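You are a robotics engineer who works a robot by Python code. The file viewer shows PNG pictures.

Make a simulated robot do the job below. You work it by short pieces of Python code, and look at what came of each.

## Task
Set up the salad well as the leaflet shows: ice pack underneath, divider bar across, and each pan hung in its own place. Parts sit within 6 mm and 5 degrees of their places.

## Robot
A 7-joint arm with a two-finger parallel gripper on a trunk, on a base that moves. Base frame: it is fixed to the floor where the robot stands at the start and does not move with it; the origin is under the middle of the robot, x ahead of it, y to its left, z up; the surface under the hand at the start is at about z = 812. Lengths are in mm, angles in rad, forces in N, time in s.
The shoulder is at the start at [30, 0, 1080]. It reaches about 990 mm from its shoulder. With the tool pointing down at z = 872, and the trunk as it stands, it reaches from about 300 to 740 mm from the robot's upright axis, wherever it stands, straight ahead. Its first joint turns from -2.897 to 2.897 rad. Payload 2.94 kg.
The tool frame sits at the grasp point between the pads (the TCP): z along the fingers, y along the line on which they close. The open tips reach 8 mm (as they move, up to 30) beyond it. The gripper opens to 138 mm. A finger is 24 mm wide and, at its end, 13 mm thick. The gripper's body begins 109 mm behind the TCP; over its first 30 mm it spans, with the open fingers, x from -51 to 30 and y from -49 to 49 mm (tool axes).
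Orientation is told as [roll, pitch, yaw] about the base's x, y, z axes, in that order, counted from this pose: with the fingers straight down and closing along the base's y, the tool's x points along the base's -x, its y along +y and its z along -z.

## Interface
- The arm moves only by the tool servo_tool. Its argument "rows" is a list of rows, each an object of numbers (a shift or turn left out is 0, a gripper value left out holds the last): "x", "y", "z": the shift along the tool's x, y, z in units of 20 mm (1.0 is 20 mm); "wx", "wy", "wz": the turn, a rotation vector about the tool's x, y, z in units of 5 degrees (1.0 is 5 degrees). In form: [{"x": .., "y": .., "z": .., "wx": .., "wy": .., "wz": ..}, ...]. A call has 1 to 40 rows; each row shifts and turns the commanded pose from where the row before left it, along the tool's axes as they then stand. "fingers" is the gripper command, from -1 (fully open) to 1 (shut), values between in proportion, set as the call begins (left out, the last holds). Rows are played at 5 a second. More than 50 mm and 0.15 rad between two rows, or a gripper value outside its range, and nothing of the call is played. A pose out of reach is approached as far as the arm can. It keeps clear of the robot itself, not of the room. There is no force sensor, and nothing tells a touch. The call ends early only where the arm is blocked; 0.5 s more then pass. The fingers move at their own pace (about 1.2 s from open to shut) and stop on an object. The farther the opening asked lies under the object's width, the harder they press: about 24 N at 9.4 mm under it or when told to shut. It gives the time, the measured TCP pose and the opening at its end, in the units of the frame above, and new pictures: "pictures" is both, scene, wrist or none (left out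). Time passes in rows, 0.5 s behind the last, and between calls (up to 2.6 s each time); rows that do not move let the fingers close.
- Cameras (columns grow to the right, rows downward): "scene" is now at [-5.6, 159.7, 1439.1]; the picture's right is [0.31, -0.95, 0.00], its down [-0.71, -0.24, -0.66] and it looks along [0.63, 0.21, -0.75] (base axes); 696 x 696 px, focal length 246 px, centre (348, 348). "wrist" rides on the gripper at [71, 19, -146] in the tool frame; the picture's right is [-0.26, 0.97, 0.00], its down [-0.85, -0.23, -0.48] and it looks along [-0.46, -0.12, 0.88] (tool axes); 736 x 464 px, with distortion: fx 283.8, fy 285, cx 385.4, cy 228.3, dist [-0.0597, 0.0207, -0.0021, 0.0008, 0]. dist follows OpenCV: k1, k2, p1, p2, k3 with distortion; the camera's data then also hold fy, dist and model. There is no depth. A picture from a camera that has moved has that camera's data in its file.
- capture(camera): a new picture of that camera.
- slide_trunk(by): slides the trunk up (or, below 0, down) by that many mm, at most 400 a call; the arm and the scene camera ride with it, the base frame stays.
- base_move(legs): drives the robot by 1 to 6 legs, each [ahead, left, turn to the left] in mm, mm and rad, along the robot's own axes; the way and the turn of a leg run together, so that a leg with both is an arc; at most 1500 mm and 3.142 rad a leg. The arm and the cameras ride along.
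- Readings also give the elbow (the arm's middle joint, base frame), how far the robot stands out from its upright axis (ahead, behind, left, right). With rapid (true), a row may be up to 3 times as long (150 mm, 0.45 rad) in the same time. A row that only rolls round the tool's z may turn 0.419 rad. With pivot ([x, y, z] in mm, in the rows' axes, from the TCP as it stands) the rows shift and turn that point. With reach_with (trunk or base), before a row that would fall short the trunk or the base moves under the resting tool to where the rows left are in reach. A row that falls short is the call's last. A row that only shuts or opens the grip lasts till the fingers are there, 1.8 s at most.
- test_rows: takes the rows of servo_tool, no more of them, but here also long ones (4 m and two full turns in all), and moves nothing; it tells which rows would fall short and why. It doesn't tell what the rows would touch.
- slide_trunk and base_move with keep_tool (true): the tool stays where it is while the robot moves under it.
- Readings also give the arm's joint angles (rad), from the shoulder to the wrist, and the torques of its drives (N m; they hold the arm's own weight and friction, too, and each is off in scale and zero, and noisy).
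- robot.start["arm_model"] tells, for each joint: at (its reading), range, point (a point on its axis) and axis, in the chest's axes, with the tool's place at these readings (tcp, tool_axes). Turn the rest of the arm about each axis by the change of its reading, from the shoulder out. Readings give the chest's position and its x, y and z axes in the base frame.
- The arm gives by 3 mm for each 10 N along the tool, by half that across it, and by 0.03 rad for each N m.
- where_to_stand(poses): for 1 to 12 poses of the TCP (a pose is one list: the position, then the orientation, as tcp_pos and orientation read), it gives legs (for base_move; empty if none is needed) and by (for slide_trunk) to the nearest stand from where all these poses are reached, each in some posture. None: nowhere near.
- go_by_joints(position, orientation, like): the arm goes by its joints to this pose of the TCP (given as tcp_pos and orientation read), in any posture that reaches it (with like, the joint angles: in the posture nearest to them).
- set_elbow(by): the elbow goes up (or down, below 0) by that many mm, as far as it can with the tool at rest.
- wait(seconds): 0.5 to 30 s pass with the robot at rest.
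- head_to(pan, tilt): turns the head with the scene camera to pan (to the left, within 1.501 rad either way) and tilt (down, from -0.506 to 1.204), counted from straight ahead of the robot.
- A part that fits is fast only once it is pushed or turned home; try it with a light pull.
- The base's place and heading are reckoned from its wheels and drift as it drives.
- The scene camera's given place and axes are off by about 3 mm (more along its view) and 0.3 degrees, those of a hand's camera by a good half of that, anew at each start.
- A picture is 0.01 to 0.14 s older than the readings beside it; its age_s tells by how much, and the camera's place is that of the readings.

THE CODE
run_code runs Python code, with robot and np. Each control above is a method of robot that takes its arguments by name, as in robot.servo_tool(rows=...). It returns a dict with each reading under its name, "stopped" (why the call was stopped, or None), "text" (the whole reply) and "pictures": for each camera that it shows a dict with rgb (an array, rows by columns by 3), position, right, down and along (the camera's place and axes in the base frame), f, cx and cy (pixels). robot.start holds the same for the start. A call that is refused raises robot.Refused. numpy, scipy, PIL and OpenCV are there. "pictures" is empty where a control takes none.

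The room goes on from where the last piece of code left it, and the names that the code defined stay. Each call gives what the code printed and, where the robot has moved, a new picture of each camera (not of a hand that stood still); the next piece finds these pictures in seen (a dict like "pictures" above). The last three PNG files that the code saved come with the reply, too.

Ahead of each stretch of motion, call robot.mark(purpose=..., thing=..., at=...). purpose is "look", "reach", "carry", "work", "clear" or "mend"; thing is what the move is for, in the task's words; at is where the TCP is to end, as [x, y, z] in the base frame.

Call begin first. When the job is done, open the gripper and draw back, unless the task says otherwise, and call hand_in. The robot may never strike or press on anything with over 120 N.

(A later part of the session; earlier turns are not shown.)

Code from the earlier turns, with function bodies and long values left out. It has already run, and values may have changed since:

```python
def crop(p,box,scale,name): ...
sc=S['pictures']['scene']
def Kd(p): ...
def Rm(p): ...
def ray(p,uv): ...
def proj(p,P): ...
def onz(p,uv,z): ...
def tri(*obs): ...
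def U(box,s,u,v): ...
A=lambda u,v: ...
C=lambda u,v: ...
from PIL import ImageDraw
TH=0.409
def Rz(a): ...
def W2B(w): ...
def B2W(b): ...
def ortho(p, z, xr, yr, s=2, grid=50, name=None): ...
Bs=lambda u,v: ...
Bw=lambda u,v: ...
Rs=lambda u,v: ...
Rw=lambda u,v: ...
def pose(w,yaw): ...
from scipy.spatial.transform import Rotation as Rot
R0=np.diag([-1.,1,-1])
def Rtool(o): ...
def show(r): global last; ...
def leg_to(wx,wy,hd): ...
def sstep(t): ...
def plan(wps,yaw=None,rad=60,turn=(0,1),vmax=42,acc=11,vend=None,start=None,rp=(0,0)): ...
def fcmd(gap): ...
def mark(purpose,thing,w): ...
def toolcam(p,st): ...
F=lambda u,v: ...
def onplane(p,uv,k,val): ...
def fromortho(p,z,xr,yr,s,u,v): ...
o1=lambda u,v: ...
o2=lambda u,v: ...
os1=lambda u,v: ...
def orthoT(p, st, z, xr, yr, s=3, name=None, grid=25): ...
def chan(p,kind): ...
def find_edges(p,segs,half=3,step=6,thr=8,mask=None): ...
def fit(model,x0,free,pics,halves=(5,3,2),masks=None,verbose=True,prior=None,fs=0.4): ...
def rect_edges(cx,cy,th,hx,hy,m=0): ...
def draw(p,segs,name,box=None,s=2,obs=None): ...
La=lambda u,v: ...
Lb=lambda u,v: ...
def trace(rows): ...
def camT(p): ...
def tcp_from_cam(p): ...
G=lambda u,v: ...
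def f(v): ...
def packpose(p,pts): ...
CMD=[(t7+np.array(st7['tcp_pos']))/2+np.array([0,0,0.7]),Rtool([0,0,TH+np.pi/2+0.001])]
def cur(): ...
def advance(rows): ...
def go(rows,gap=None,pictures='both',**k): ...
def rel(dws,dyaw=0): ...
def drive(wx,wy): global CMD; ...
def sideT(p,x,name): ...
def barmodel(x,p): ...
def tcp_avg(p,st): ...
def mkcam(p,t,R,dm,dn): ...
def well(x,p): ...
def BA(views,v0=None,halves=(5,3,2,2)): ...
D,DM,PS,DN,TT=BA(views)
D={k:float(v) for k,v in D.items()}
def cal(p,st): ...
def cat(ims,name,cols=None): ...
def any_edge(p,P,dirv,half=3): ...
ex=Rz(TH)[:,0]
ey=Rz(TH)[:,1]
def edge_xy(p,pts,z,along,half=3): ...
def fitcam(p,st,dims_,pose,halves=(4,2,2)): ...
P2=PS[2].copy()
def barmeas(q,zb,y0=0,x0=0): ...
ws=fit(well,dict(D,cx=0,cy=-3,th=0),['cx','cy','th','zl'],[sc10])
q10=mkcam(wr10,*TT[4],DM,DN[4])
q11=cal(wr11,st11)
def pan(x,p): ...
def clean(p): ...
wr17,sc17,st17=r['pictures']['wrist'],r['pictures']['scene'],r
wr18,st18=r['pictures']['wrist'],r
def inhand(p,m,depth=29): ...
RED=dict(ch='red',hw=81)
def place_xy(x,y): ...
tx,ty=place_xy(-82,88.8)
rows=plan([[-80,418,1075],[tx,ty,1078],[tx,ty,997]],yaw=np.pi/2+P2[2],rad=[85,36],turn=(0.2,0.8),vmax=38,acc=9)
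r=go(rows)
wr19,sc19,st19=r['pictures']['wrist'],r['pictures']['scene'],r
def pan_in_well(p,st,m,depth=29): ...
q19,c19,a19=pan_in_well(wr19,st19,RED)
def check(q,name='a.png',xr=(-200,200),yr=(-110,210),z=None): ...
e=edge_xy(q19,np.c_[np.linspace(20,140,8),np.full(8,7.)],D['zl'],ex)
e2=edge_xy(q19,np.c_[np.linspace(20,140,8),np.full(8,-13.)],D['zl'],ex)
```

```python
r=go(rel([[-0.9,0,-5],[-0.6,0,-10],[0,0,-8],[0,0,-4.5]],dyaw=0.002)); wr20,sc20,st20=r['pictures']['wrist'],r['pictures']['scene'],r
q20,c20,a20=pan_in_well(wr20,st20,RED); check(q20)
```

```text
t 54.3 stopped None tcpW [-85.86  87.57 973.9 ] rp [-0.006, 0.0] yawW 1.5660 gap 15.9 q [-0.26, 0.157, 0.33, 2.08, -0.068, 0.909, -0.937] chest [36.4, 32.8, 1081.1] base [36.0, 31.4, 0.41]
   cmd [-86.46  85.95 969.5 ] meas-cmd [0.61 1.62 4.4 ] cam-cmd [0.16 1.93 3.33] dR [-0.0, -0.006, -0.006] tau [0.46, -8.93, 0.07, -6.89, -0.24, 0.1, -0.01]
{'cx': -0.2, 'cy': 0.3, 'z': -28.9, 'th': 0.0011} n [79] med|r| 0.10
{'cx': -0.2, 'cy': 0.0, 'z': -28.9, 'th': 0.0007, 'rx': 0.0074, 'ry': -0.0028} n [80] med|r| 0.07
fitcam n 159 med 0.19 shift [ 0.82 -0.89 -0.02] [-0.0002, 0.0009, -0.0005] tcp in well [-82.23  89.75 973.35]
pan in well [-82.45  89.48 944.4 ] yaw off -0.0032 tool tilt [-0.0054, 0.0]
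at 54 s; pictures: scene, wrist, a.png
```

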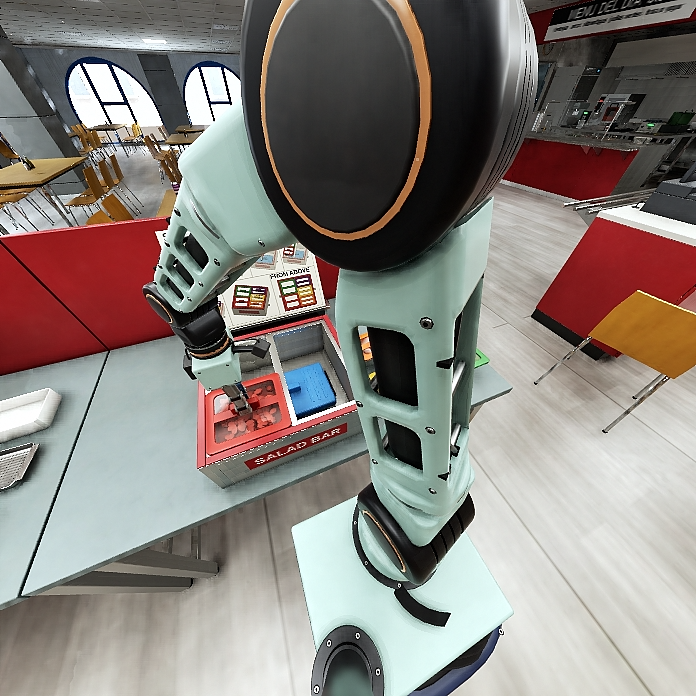

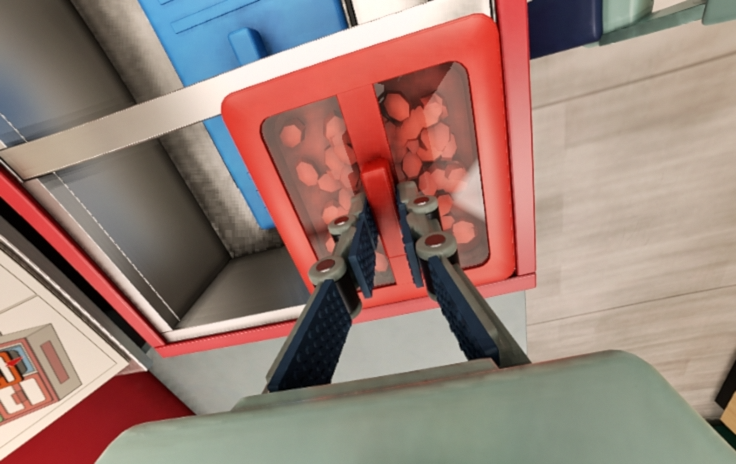

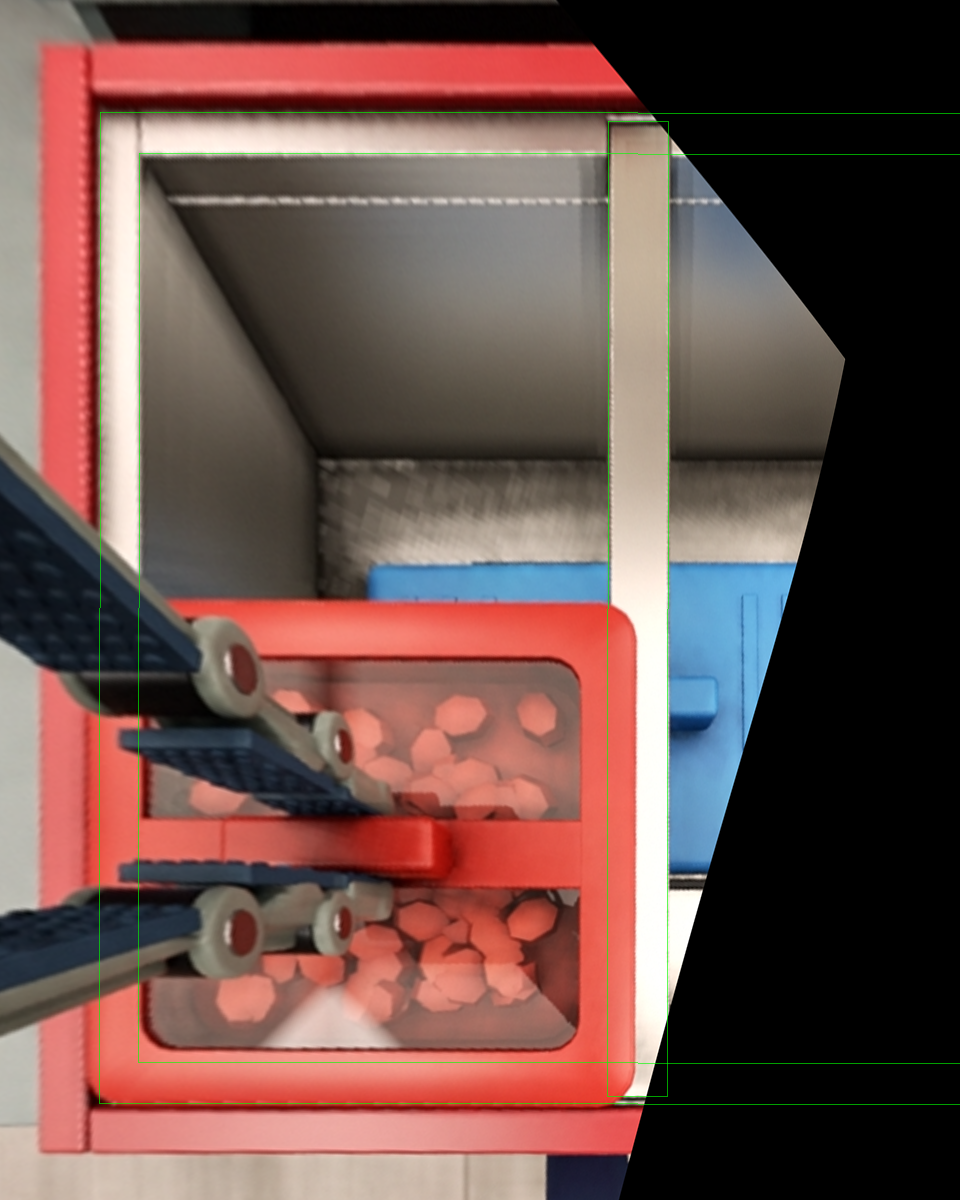

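```python
grn=dict(cx=-72,cy=-532,th=0.03,z=871.5,hx=88,hy=81,ch='green')
wsr=fit(well,ws,['cx','cy','th'],[sc17])
for nm,p in [('sc17',sc17),('sc',sc)]:
    print(nm,end=' '); fit(pan,grn,['cx','cy','th','hx','hy'],[p],halves=(7,4,2))
g10=fit(pan,grn,['cx','cy','th'],[q10],halves=(7,4,2)); g11=fit(pan,grn,['cx','cy','th'],[q11],halves=(7,4,2))
for nm,m in [('orange',dict(cx=61,cy=-334,th=0.1,hx=54,hy=88,ch='orange')),('yellow',dict(cx=-101,cy=-331,th=0.08,hx=54,hy=88,ch='yellow'))]:
    print(nm,end=' '); fit(pan,dict(m,z=871.5),['cx','cy','th','hx','hy'],[sc17],halves=(7,4,2))
```

```text
{'cx': -3.3, 'cy': -3.5, 'th': -0.0032} n [457] med|r| 0.16
sc17 {'cx': -67.9, 'cy': -534.2, 'th': 0.0253, 'hx': 88.9, 'hy': 82.3} n [92] med|r| 0.06
sc {'cx': -64.3, 'cy': -530.9, 'th': 0.025, 'hx': 88.9, 'hy': 82.2} n [92] med|r| 0.07
{'cx': -65.2, 'cy': -534.7, 'th': 0.0281} n [36] med|r| 0.07
{'cx': -88.6, 'cy': -535.9, 'th': 0.0284} n [10] med|r| 0.07
orange {'cx': 58.1, 'cy': -335.2, 'th': 0.0977, 'hx': 56.2, 'hy': 88.5} n [76] med|r| 0.08
yellow {'cx': -103.9, 'cy': -332.1, 'th': 0.0821, 'hx': 55.7, 'hy': 88.2} n [74] med|r| 0.07
at 54 s; pictures: none, as the robot has not moved
```

```python
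mark('clear','red pan',[-86,86,1020])
r=go(rel([[0,0,2]]),gap=46,pictures=None)
mark('reach','green pan',[-66,-534,900])
c=B2W(CMD[0])
rows=plan([[c[0],c[1],1045],[-66,-534,1020],[-66,-534,900.5]],yaw=0.027,rad=[40,80],turn=(0.1,0.8),vend=(14,9))
print(len(rows),robot.test_rows(rows=rows)['text'])
r=go(rows); wr21,sc21,st21=r['pictures']['wrist'],r['pictures']['scene'],r
GRN=dict(ch='green',hw=81); h21=inhand(wr21,GRN)
crop(sc21,(180,300,400,490),5,'a.png')
```

```text
t 55.0 stopped None tcpW [-85.64  86.06 971.4 ] rp [-0.006, 0.0] yawW 1.5660 gap 45.9 q [-0.258, 0.155, 0.328, 2.086, -0.068, 0.906, -0.939] chest [36.5, 32.8, 1080.8] base [36.0, 31.4, 0.41]
   cmd [-86.46  85.95 971.5 ] meas-cmd [ 0.82  0.11 -0.1 ] cam-cmd  dR [-0.0, -0.006, -0.006] tau [-0.39, -10.66, 0.58, -6.99, -0.13, 0.06, 0.08]
26 every row is in reach
t 60.7 stopped None tcpW [ -67.37 -533.62  903.5 ] rp [-0.001, -0.003] yawW 0.0230 gap 45.9 q [0.66, 0.639, -0.309, 1.587, 0.229, 0.948, -1.068] chest [36.6, 32.8, 1080.9] base [36.0, 31.4, 0.41]
   cmd [ -66.  -534.   900.5] meas-cmd [-1.37  0.38  3.  ] cam-cmd [-1.35  0.17  0.56] dR [-0.001, -0.003, -0.004] tau [-0.44, -17.9, -1.64, -7.39, -0.14, 0.2, 0.09]
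{'cx': 1.5, 'cy': -1.6, 'z': -30.3, 'th': 0.004} n [81] med|r| 0.18
{'cx': 1.6, 'cy': -1.6, 'z': -30.2, 'th': 0.0044, 'rx': 0.0019, 'ry': 0.0071} n [81] med|r| 0.06
at 61 s; pictures: scene, wrist, a.png
```

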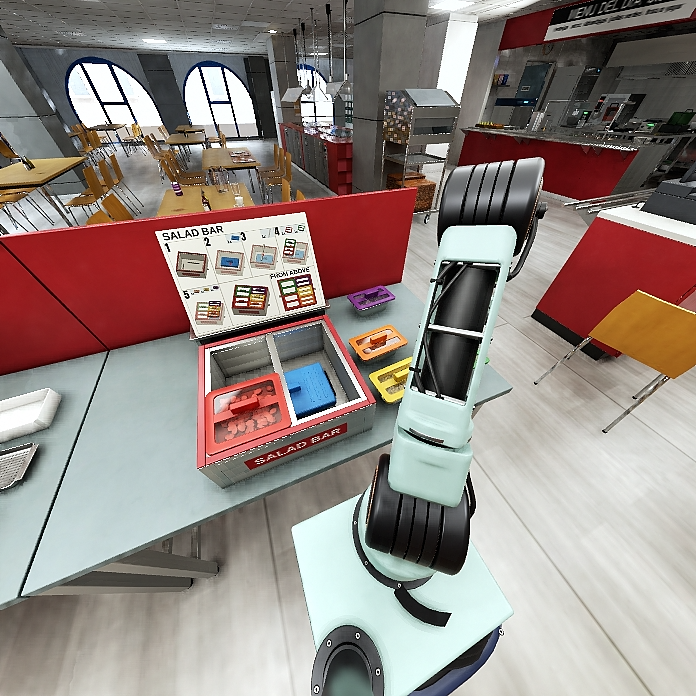

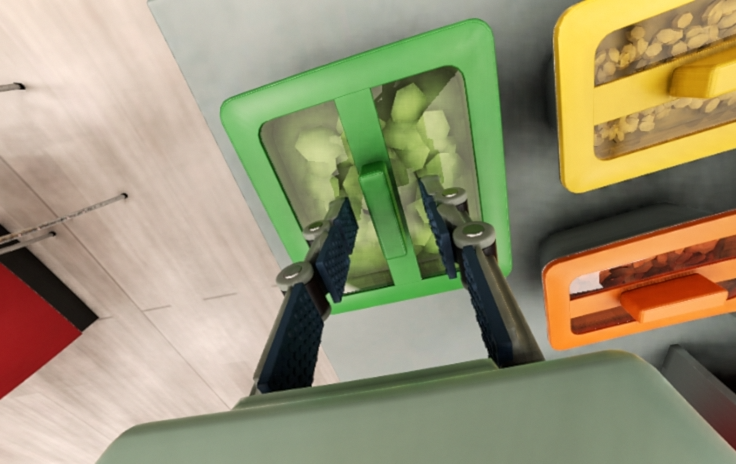

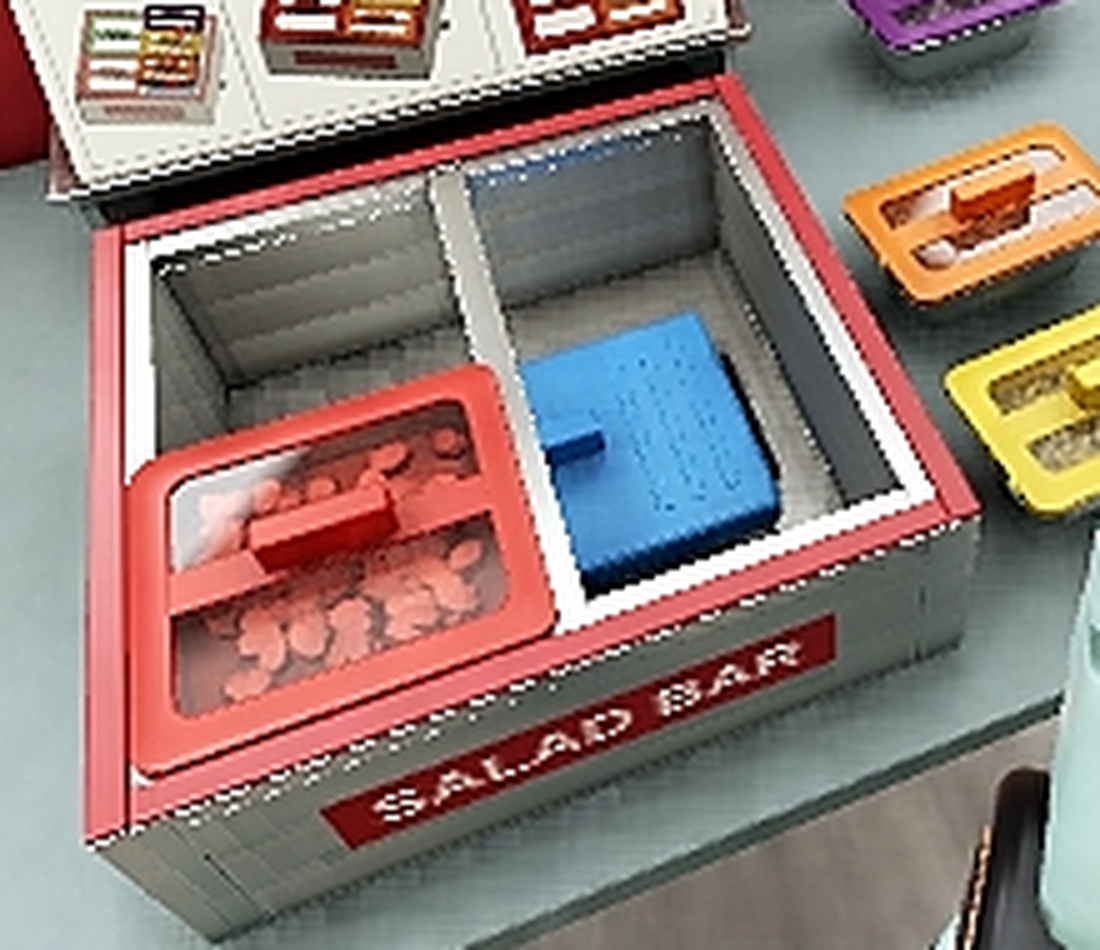

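```python
r=go(rel([[1.7,-1.8,-1.5],[0,0,0],[0,0,0]],dyaw=0.003),gap=0,pictures='wrist'); wr22,st22=r['pictures']['wrist'],r
h22=inhand(wr22,GRN); x=h22[0]
assert 13<r['finger_gap']<18 and abs(x['cx'])<2.5
tx,ty=place_xy(82-0.5+x['cy'],89-0.8-x['cx'])
mark('carry','green pan',[tx,ty,972])
rows=plan([[-62,-528,1075],[45,-180,1080],[tx,ty,1080],[tx,ty,995]],yaw=np.pi/2+P2[2]+0.003,rad=[85,120,36],turn=(0.18,0.72),vmax=40,acc=9)
print(len(rows),robot.test_rows(rows=rows)['text']); print(trace(rows))
r=go(rows); wr23,sc23,st23=r['pictures']['wrist'],r['pictures']['scene'],r
q23,c23,a23=pan_in_well(wr23,st23,GRN); check(q23)
```

```text
t 61.3 stopped None tcpW [ -65.61 -535.58  901.1 ] rp [-0.002, -0.003] yawW 0.0230 gap 15.9 q [0.661, 0.644, -0.309, 1.581, 0.23, 0.948, -1.07] chest [36.6, 32.8, 1080.8] base [36.0, 31.4, 0.41]
   cmd [ -64.3 -535.8  899. ] meas-cmd [-1.31  0.22  2.1 ] cam-cmd [-1.11  0.37  1.79] dR [-0.002, -0.003, -0.007] tau [-0.37, -18.3, -2.08, -6.89, -0.29, 0.12, 0.12]
{'cx': 0.5, 'cy': 0.4, 'z': -29.1, 'th': 0.0034} n [81] med|r| 0.16
{'cx': 0.6, 'cy': 0.4, 'z': -29.1, 'th': 0.0034, 'rx': 0.0007, 'ry': 0.0067} n [81] med|r| 0.08
29 every row is in reach
[[ -64.23 -535.56  904.46    0.03]
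 [ -64.04 -534.92  918.8     0.03]
 [ -63.74 -533.89  942.06    0.03]
 [ -63.32 -532.47  974.22    0.03]
 [ -62.26 -528.94 1013.24    0.03]
 [ -58.06 -515.25 1046.17    0.03]
 [ -50.52 -490.68 1066.87    0.05]
 [ -39.68 -455.4  1075.76    0.13]
 [ -28.14 -417.89 1076.58    0.25]
 [ -18.31 -385.9  1077.04    0.38]
 [  -9.63 -357.67 1077.45    0.52]
 [  -1.51 -331.28 1077.83    0.65]
 [   6.35 -305.71 1078.19    0.79]
 [  14.1  -280.19 1078.55    0.92]
 [  21.61 -253.88 1078.88    1.06]
 [  29.   -225.82 1079.19    1.19]
 [  36.57 -194.32 1079.47    1.33]
 [  44.6  -156.73 1079.73    1.45]
 [  51.81 -117.58 1079.91    1.54]
 [  57.92  -78.24 1079.99    1.57]
 [  63.09  -38.77 1080.      1.57]
 [  68.15    0.72 1080.      1.57]
 [  72.83   37.29 1080.      1.57]
 [  76.37   64.92 1077.62    1.57]
 [  78.41   80.81 1063.82    1.57]
 [  78.91   84.7  1038.11    1.57]
 [  78.91   84.7  1014.82    1.57]
 [  78.91   84.7  1000.46    1.57]
 [  78.91   84.7   995.      1.57]]
t 67.8 stopped None tcpW [ 80.24  84.78 996.  ] rp [-0.002, 0.001] yawW 1.5650 gap 15.9 q [-0.251, 0.497, 0.202, 1.504, -0.108, 1.15, -1.091] chest [36.2, 33.1, 1080.5] base [36.0, 31.4, 0.41]
   cmd [ 78.91  84.7  995.  ] meas-cmd [1.33 0.09 1.  ] cam-cmd [2.24 2.26 2.24] dR [-0.001, -0.002, -0.008] tau [-0.16, -19.76, 1.26, -9.7, -0.09, 0.2, 0.09]
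{'cx': 0.5, 'cy': 0.4, 'z': -29.4, 'th': 0.0032} n [81] med|r| 0.09
{'cx': 0.6, 'cy': 0.3, 'z': -29.3, 'th': 0.0033, 'rx': 0.0025, 'ry': 0.003} n [81] med|r| 0.05
fitcam n 76 med 0.16 shift [ 0.62  0.95 -0.55] [-0.0001, -0.0004, -0.001] tcp in well [ 84.35  89.74 996.07]
pan in well [ 83.94  90.28 966.7 ] yaw off -0.0029 tool tilt [-0.0028, 0.0021]
at 68 s; pictures: scene, wrist, a.png
```

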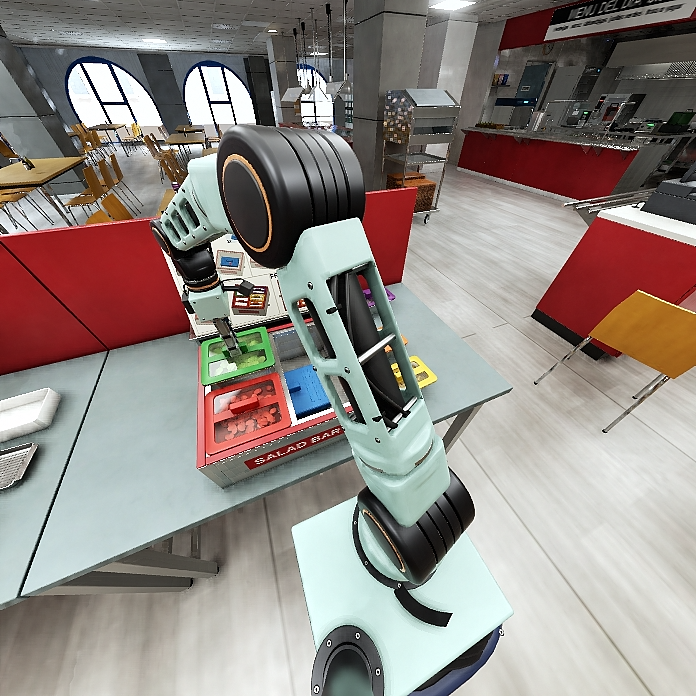

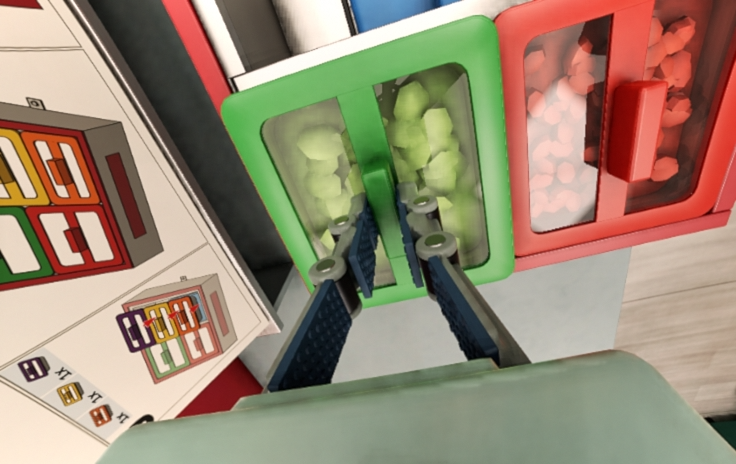

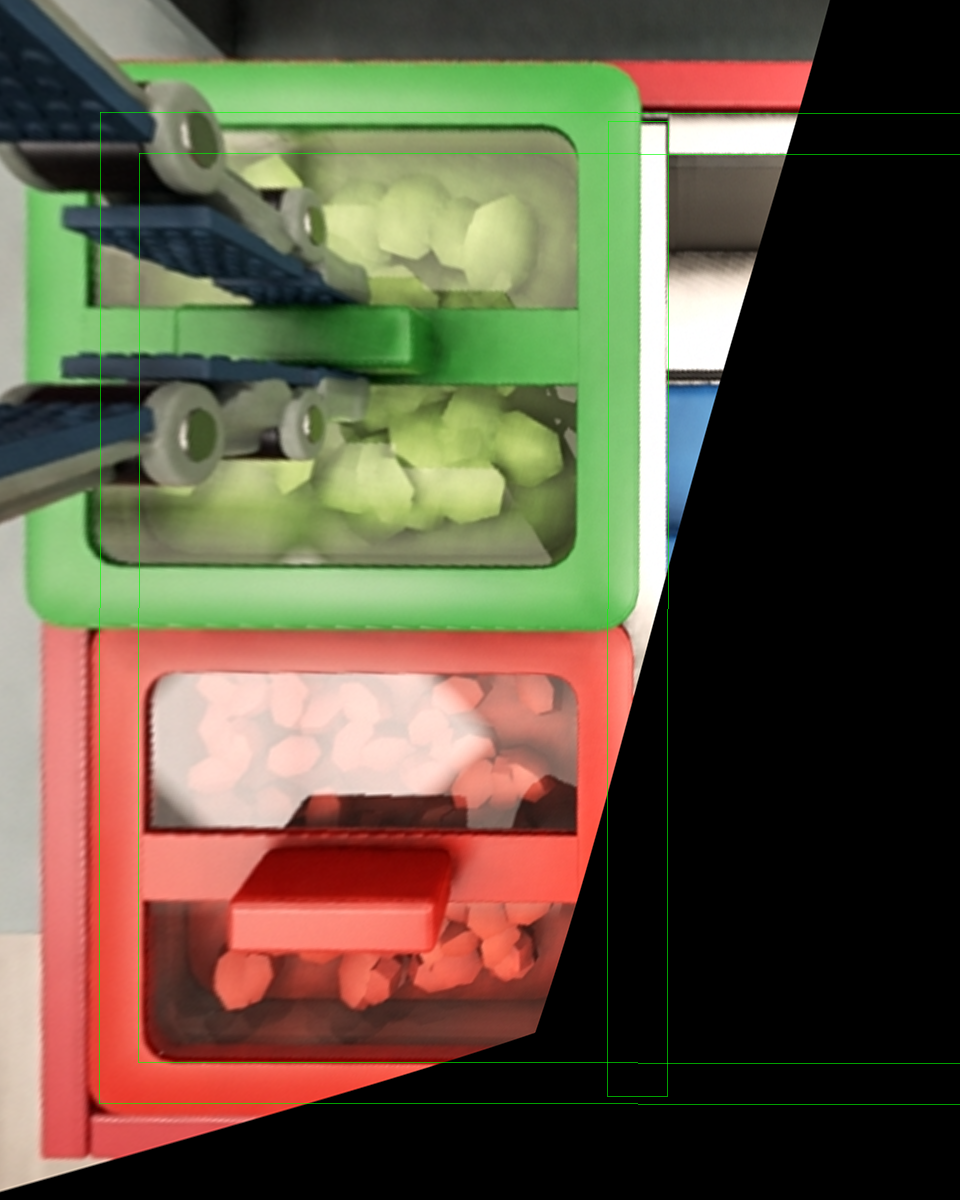

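```python
r=go(rel([[-1.0,-0.7,-4],[-0.7,-0.5,-8],[0,0,-7.5],[0,0,-4]],dyaw=0.002)); wr24,sc24,st24=r['pictures']['wrist'],r['pictures']['scene'],r
q24,c24,a24=pan_in_well(wr24,st24,GRN); check(q24)
```

```text
t 69.0 stopped None tcpW [ 78.11  84.4  974.  ] rp [-0.002, 0.001] yawW 1.5650 gap 15.9 q [-0.248, 0.513, 0.201, 1.55, -0.113, 1.089, -1.089] chest [36.2, 33.1, 1080.5] base [36.0, 31.4, 0.41]
   cmd [ 77.21  83.5  971.5 ] meas-cmd [0.9 0.9 2.5] cam-cmd [1.9  1.41 1.97] dR [-0.001, -0.002, -0.01] tau [-0.38, -19.58, 1.15, -9.25, -0.24, 0.05, 0.09]
{'cx': 0.6, 'cy': 0.5, 'z': -28.2, 'th': 0.0034} n [81] med|r| 0.11
{'cx': 0.7, 'cy': 0.6, 'z': -28.1, 'th': 0.0033, 'rx': -0.0004, 'ry': 0.0048} n [81] med|r| 0.07
fitcam n 108 med 0.15 shift [ 0.79  0.72 -1.14] [-0.0011, -0.0002, -0.001] tcp in well [ 82.43  88.29 972.6 ]
pan in well [ 81.91  88.91 944.4 ] yaw off -0.0016 tool tilt [-0.003, 0.0029]
at 69 s; pictures: scene, wrist, a.png
```

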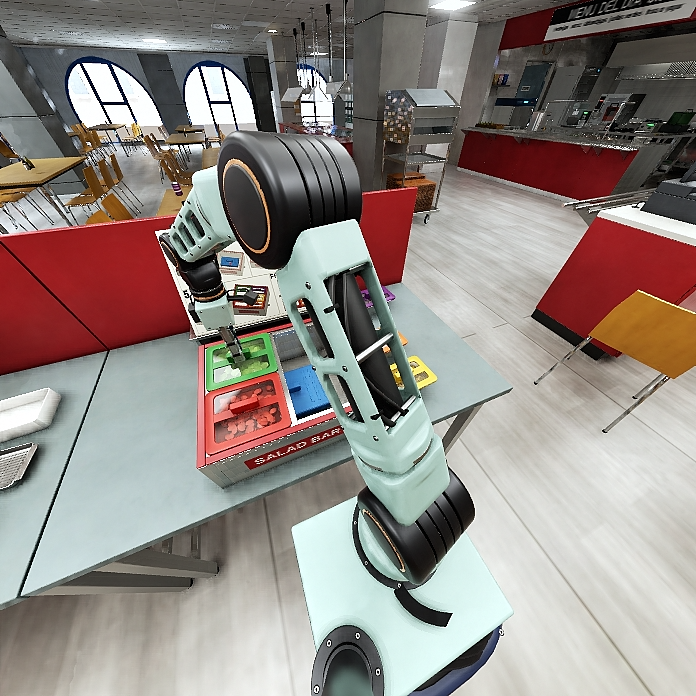

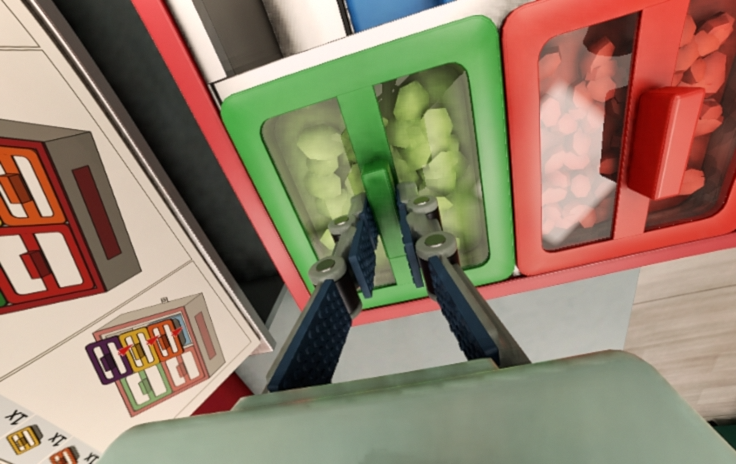

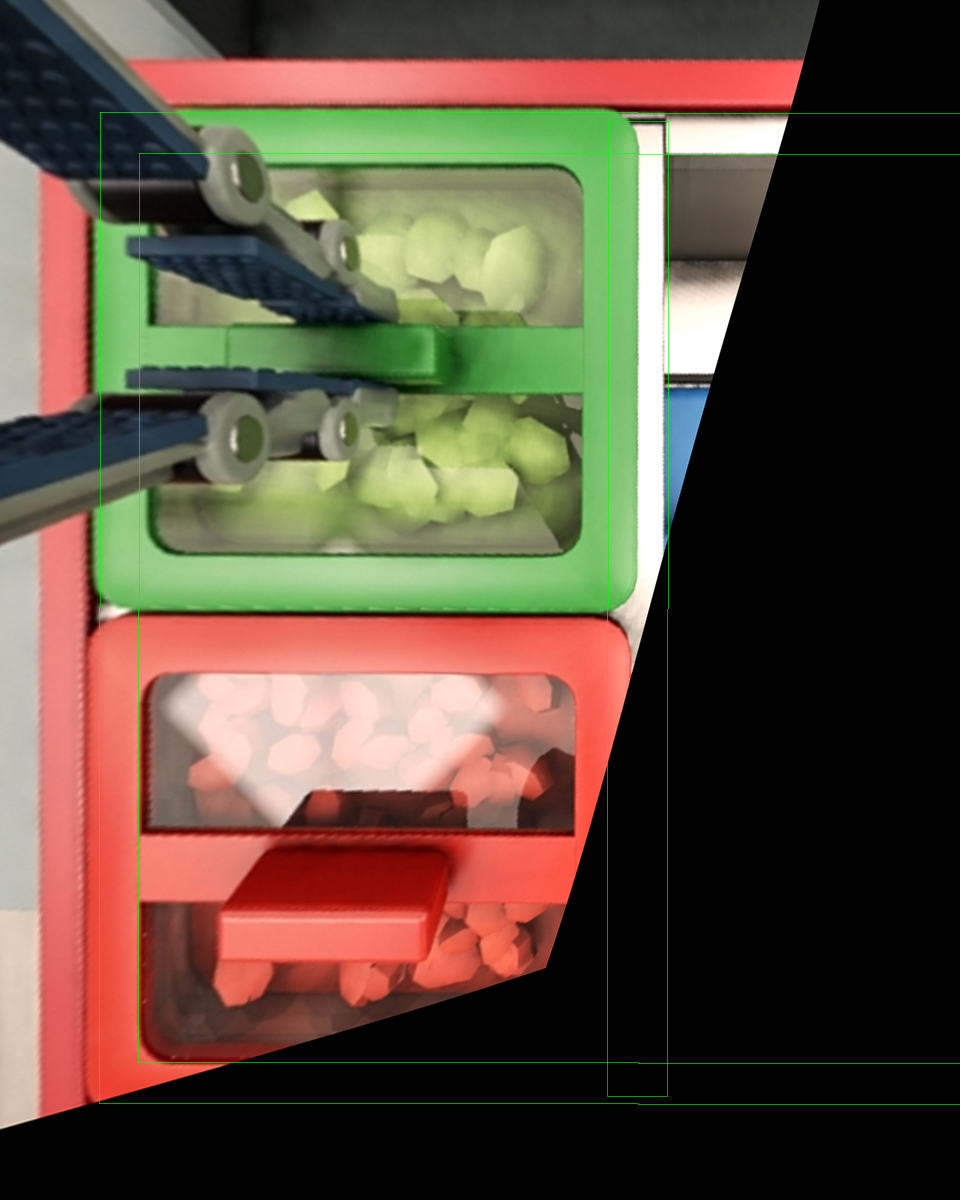

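```python
mark('clear','green pan',[77,84,1020])
r=go(rel([[0,0,1]]),gap=46,pictures=None)
mark('reach','orange pan',[60,-334.5,899])
c=B2W(CMD[0])
rows=plan([[c[0],c[1],1040],[60,-334.5,1025],[60,-334.5,899]],yaw=np.pi/2+0.106,rad=[40,65],turn=(0.1,0.8),vend=(14,9))
print(len(rows),robot.test_rows(rows=rows)['text'])
r=go(rows); wr25,sc25,st25=r['pictures']['wrist'],r['pictures']['scene'],r
ORG=dict(ch='orange',hw=54); h25=inhand(wr25,ORG)
crop(sc25,(180,300,400,490),5,'a.png')
```

```text
t 69.9 stopped None tcpW [ 77.04  83.44 974.2 ] rp [-0.002, 0.003] yawW 1.5760 gap 45.9 q [-0.248, 0.511, 0.202, 1.55, -0.113, 1.091, -1.096] chest [35.9, 32.8, 1080.5] base [36.0, 31.4, 0.41]
   cmd [ 77.21  83.5  972.5 ] meas-cmd [-0.17 -0.05  1.7 ] cam-cmd  dR [-0.003, -0.002, 0.001] tau [-0.16, -16.5, 1.33, -7.7, -0.11, 0.16, 0.08]
20 every row is in reach
t 74.2 stopped None tcpW [  58.9  -334.08  902.1 ] rp [-0.003, 0.0] yawW 1.6770 gap 45.9 q [0.44, 0.567, 0.01, 1.679, -0.007, 0.892, -2.101] chest [36.0, 32.8, 1080.7] base [36.0, 31.4, 0.41]
   cmd [  60.  -334.5  899. ] meas-cmd [-1.1   0.42  3.1 ] cam-cmd [-1.3   0.09  3.88] dR [0.0, -0.003, 0.0] tau [-0.18, -17.63, 0.34, -7.07, -0.1, 0.03, 0.05]
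{'cx': -1.0, 'cy': -1.5, 'z': -29.5, 'th': -0.0032} n [54] med|r| 0.09
{'cx': -1.0, 'cy': -1.6, 'z': -29.5, 'th': -0.0028, 'rx': 0.0051, 'ry': -0.0034} n [54] med|r| 0.04
at 74 s; pictures: scene, wrist, a.png
```

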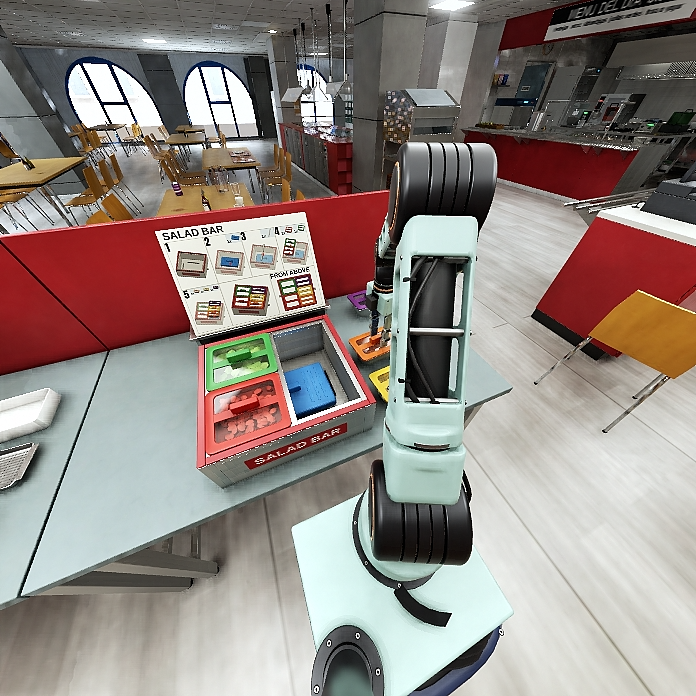

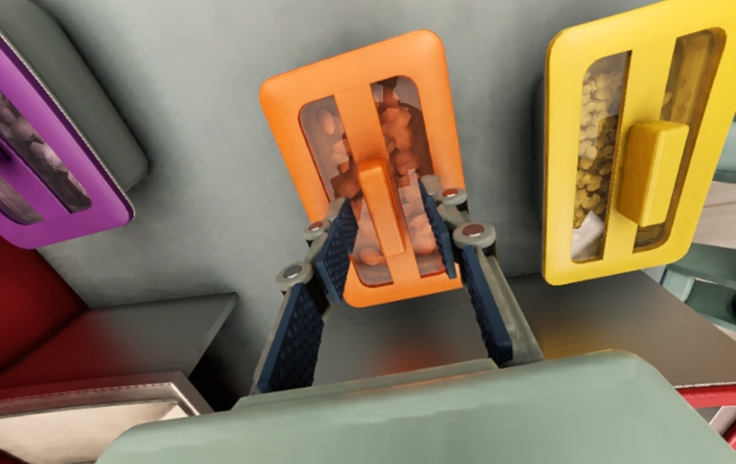

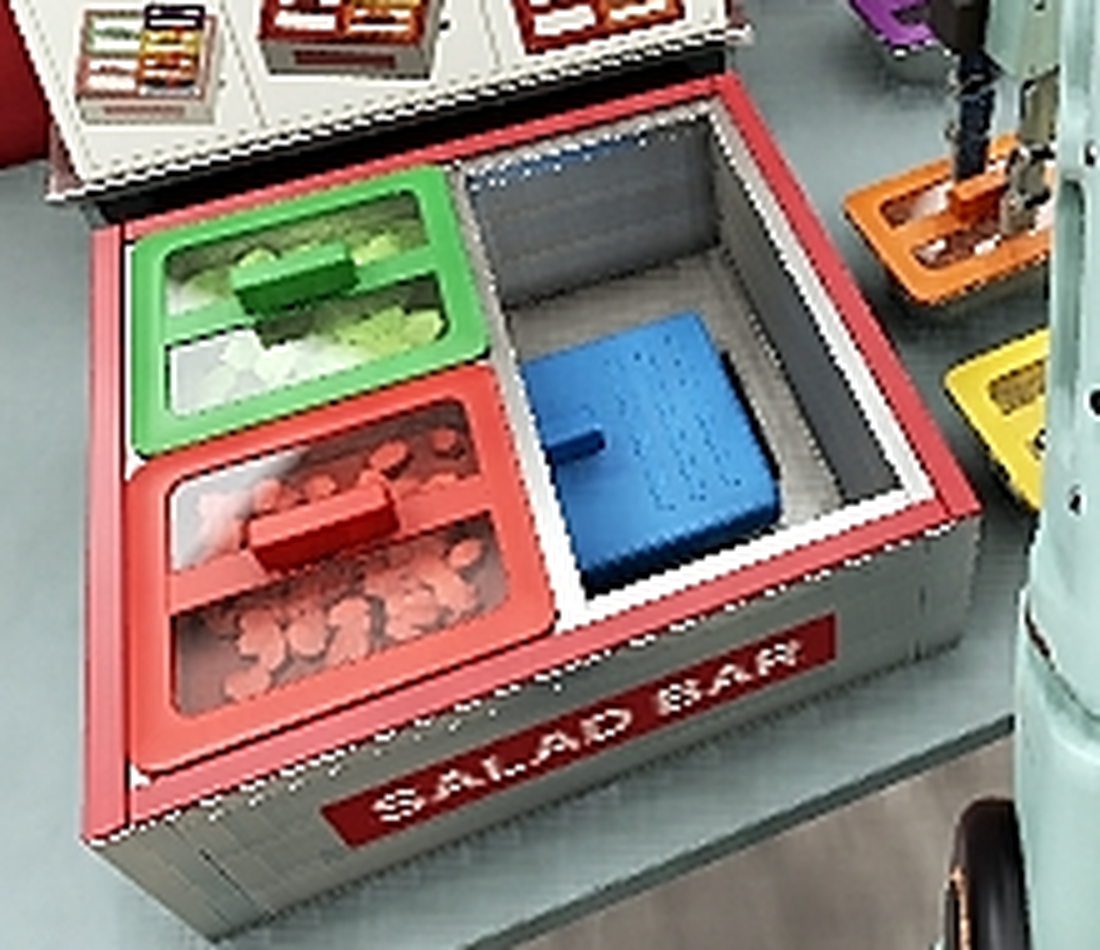

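```python
def close_on(h,m,depth=28.5):
    x=h[0]; R=CMD[1]@R0; d=Rz(-TH)@(R@np.array([x['cx'],x['cy']-0.3,x['z']+depth]))
    r=go(rel([d,[0,0,0],[0,0,0]],dyaw=x['th']-0.002),gap=0,pictures='wrist')
    h2=inhand(r['pictures']['wrist'],m); assert 13<r['finger_gap']<18 and abs(h2[0]['cx'])<2.5
    return h2[0]
x=close_on(h25,ORG); c=B2W(CMD[0])
tx,ty=place_xy(-109.5-0.8+x['cy'],-89.2-0.8-x['cx'])
mark('carry','orange pan',[tx,ty,972])
rows=plan([[c[0],c[1],1078],[tx,ty,1078],[tx,ty,994]],yaw=np.pi/2+P2[2]+0.003,rad=[65,36],turn=(0.3,0.8),vmax=40,acc=9)
t=robot.test_rows(rows=rows)['text']; print(len(rows),t); assert 'every row' in t
r=go(rows); wr26,sc26,st26=r['pictures']['wrist'],r['pictures']['scene'],r
q26,c26,a26=pan_in_well(wr26,st26,ORG); check(q26,yr=(-210,110))
```

```text
t 75.5 stopped None tcpW [  62.15 -336.14  901.2 ] rp [-0.003, 0.0] yawW 1.6720 gap 15.9 q [0.438, 0.578, 0.01, 1.665, -0.005, 0.897, -2.094] chest [35.5, 33.1, 1081.4] base [36.0, 31.4, 0.41]
   cmd [  61.91 -335.27  898.03] meas-cmd [ 0.23 -0.87  3.17] cam-cmd [-1.7   1.12  2.93] dR [0.0, -0.003, 0.0] tau [0.13, -14.6, 0.41, -7.0, -0.04, -0.6, -0.07]
{'cx': 0.3, 'cy': 0.4, 'z': -28.7, 'th': 0.0031} n [62] med|r| 0.07
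{'cx': 0.3, 'cy': 0.2, 'z': -28.7, 'th': 0.003, 'rx': 0.0071, 'ry': -0.0037} n [62] med|r| 0.04
20 every row is in reach
t 81.0 stopped None tcpW [-114.05  -93.89  994.7 ] rp [-0.003, 0.005] yawW 1.5700 gap 15.9 q [-0.541, -0.12, -0.424, 2.3, -0.068, 0.951, -1.407] chest [37.4, 32.5, 1082.6] base [36.0, 31.4, 0.41]
   cmd [-113.05  -93.18  994.  ] meas-cmd [-1.   -0.71  0.7 ] cam-cmd [ 0.12  0.43 -0.05] dR [-0.005, -0.003, -0.003] tau [-0.05, -6.99, 0.42, -9.16, -0.08, 0.24, 0.03]
{'cx': 0.2, 'cy': 0.3, 'z': -28.8, 'th': 0.0014} n [62] med|r| 0.08
{'cx': 0.2, 'cy': 0.3, 'z': -28.7, 'th': 0.0014, 'rx': 0.0056, 'ry': 0.0002} n [62] med|r| 0.08
fitcam n 222 med 0.17 shift [0.52 0.35 0.03] [-0.0017, 0.0006, -0.0017] tcp in well [-109.93  -90.04  994.35]
pan in well [-110.13  -90.16  965.57] yaw off -0.0006 tool tilt [-0.0022, 0.0076]
at 81 s; pictures: scene, wrist, a.png
```

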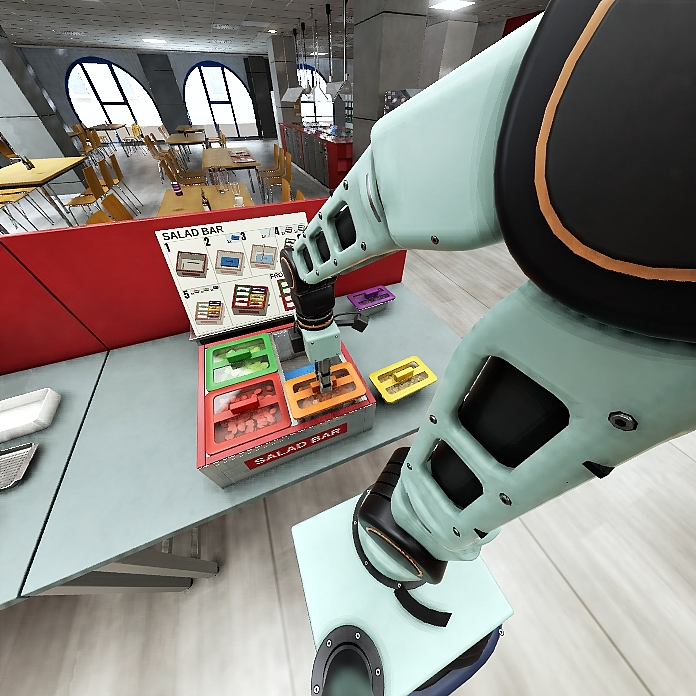

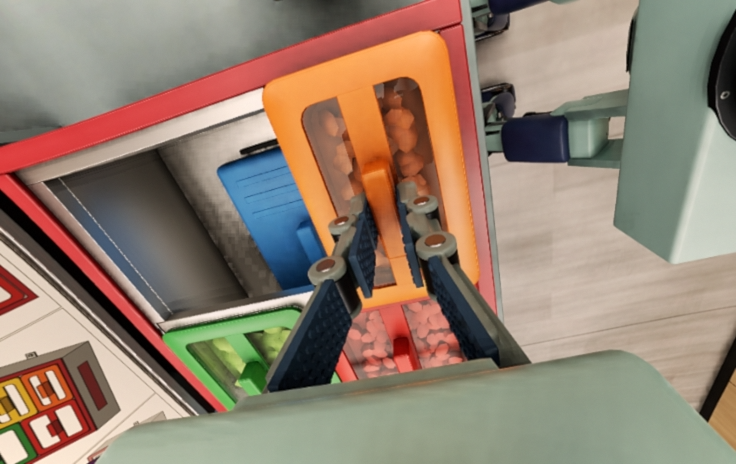

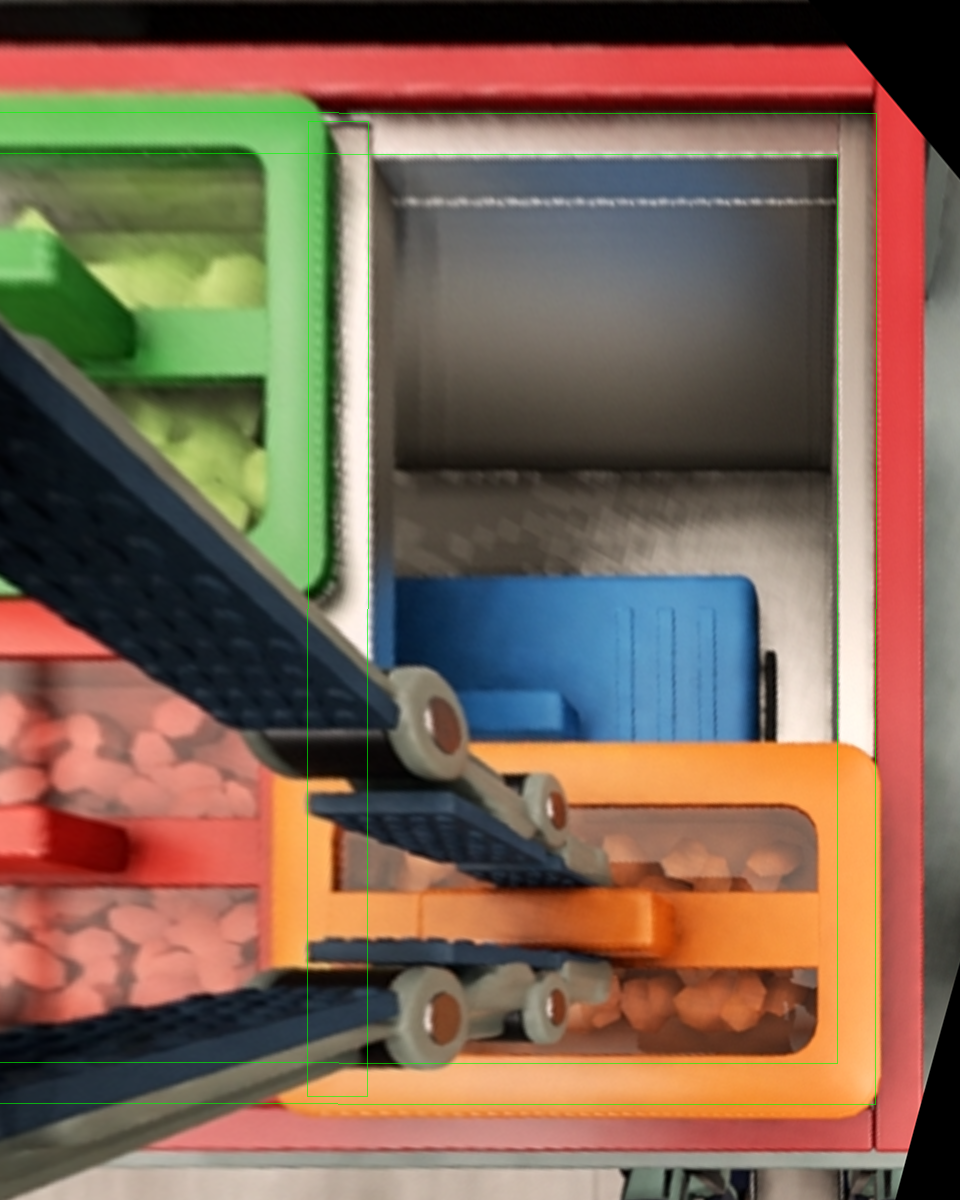

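```python
r=go(rel([[0.4,0.6,-4],[0.2,0.4,-7.5],[0,0,-7],[0,0,-4]])); wr27,sc27,st27=r['pictures']['wrist'],r['pictures']['scene'],r
q27,c27,a27=pan_in_well(wr27,st27,ORG); check(q27,yr=(-210,110))
```

```text
t 82.3 stopped None tcpW [-112.71  -92.83  972.3 ] rp [-0.002, 0.003] yawW 1.5670 gap 15.9 q [-0.539, -0.079, -0.429, 2.334, -0.047, 0.878, -1.426] chest [37.4, 32.5, 1082.6] base [36.0, 31.4, 0.41]
   cmd [-112.45  -92.18  971.5 ] meas-cmd [-0.27 -0.66  0.8 ] cam-cmd [-0.78  1.14  1.76] dR [-0.003, -0.002, -0.006] tau [-0.23, -6.2, 0.43, -8.24, -0.1, 0.13, 0.0]
{'cx': 0.4, 'cy': 0.2, 'z': -29.0, 'th': 0.0011} n [62] med|r| 0.08
{'cx': 0.5, 'cy': 0.1, 'z': -28.9, 'th': 0.0012, 'rx': 0.0066, 'ry': 0.0007} n [62] med|r| 0.08
fitcam n 183 med 0.17 shift [1.09 0.57 0.81] [-0.0011, 0.0004, -0.0006] tcp in well [-108.85  -88.44  973.59]
pan in well [-108.89  -88.24  944.59] yaw off -0.0016 tool tilt [-0.0026, 0.0047]
at 82 s; pictures: scene, wrist, a.png
```

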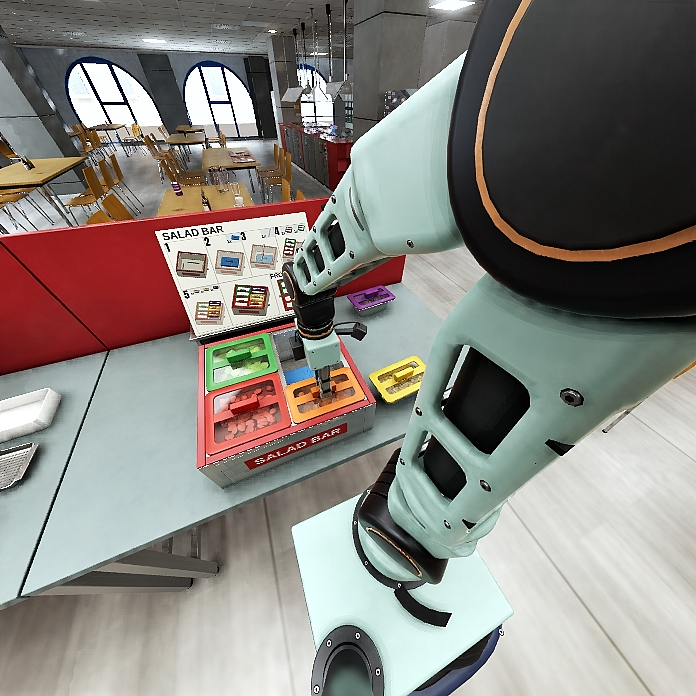

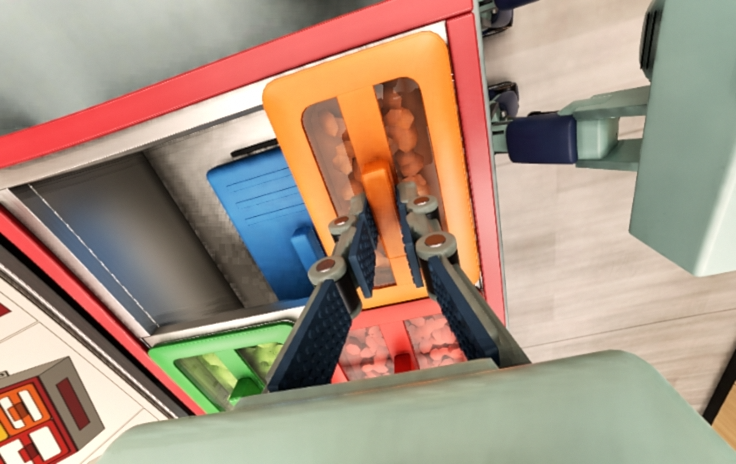

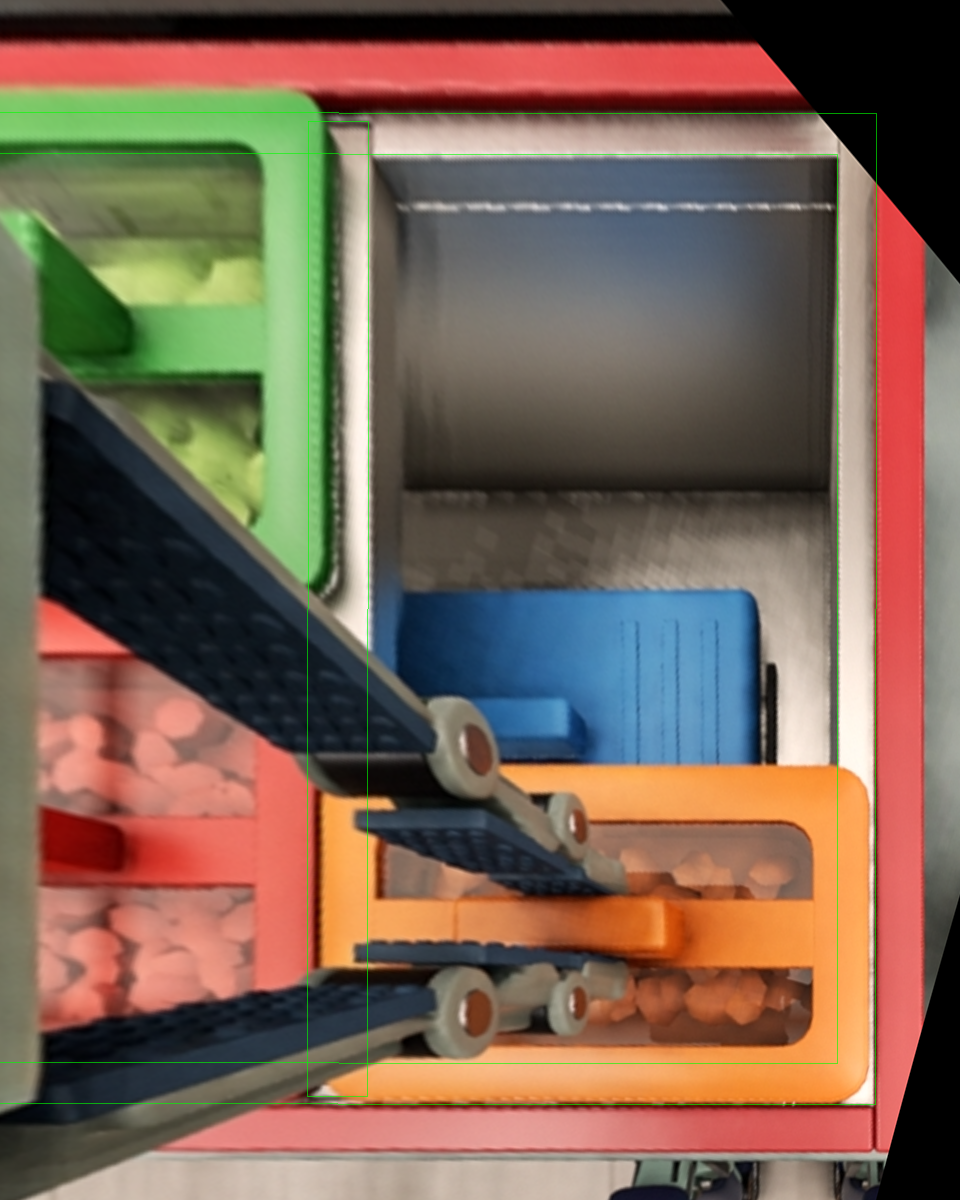

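```python
mark('clear','orange pan',[-112,-92,1020])
r=go(rel([[0,0,0.5]]),gap=46,pictures=None)
mark('reach','yellow pan',[-101.5,-332,899])
c=B2W(CMD[0])
rows=plan([[c[0],c[1],1035],[-101.5,-332,1025],[-101.5,-332,898.5]],yaw=np.pi/2+0.084,rad=[38,60],turn=(0.1,0.8),vend=(14,9))
t=robot.test_rows(rows=rows)['text']; print(len(rows),t); assert 'every row' in t
r=go(rows); wr28,sc28,st28=r['pictures']['wrist'],r['pictures']['scene'],r
YEL=dict(ch='yellow',hw=54); h28=inhand(wr28,YEL)
crop(sc28,(180,300,400,490),5,'a.png')
```

```text
t 83.2 stopped None tcpW [-112.36  -92.77  972.  ] rp [-0.004, 0.002] yawW 1.5700 gap 45.6 q [-0.539, -0.077, -0.429, 2.334, -0.045, 0.876, -1.429] chest [37.2, 32.4, 1082.6] base [36.0, 31.4, 0.41]
   cmd [-112.45  -92.18  972.  ] meas-cmd [ 0.09 -0.59  0.  ] cam-cmd  dR [-0.002, -0.004, -0.003] tau [-0.09, -5.85, 0.61, -7.23, -0.15, 0.15, 0.13]
16 every row is in reach
t 86.9 stopped None tcpW [-104.19 -331.4   900.3 ] rp [-0.001, -0.001] yawW 1.6510 gap 45.6 q [-0.108, 0.354, -0.808, 2.19, 0.384, 0.737, -2.609] chest [36.3, 33.3, 1080.5] base [36.0, 31.4, 0.41]
   cmd [-101.5 -332.   898.5] meas-cmd [-2.69  0.6   1.8 ] cam-cmd [-1.55  0.51  1.18] dR [0.001, -0.001, -0.004] tau [-0.19, -10.2, -2.1, -6.1, -0.19, 0.08, 0.12]
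{'cx': -0.1, 'cy': -0.8, 'z': -27.7, 'th': 0.0028} n [56] med|r| 0.11
{'cx': -0.2, 'cy': -0.9, 'z': -27.7, 'th': 0.003, 'rx': 0.0028, 'ry': -0.0025} n [56] med|r| 0.05
at 87 s; pictures: scene, wrist, a.png
```

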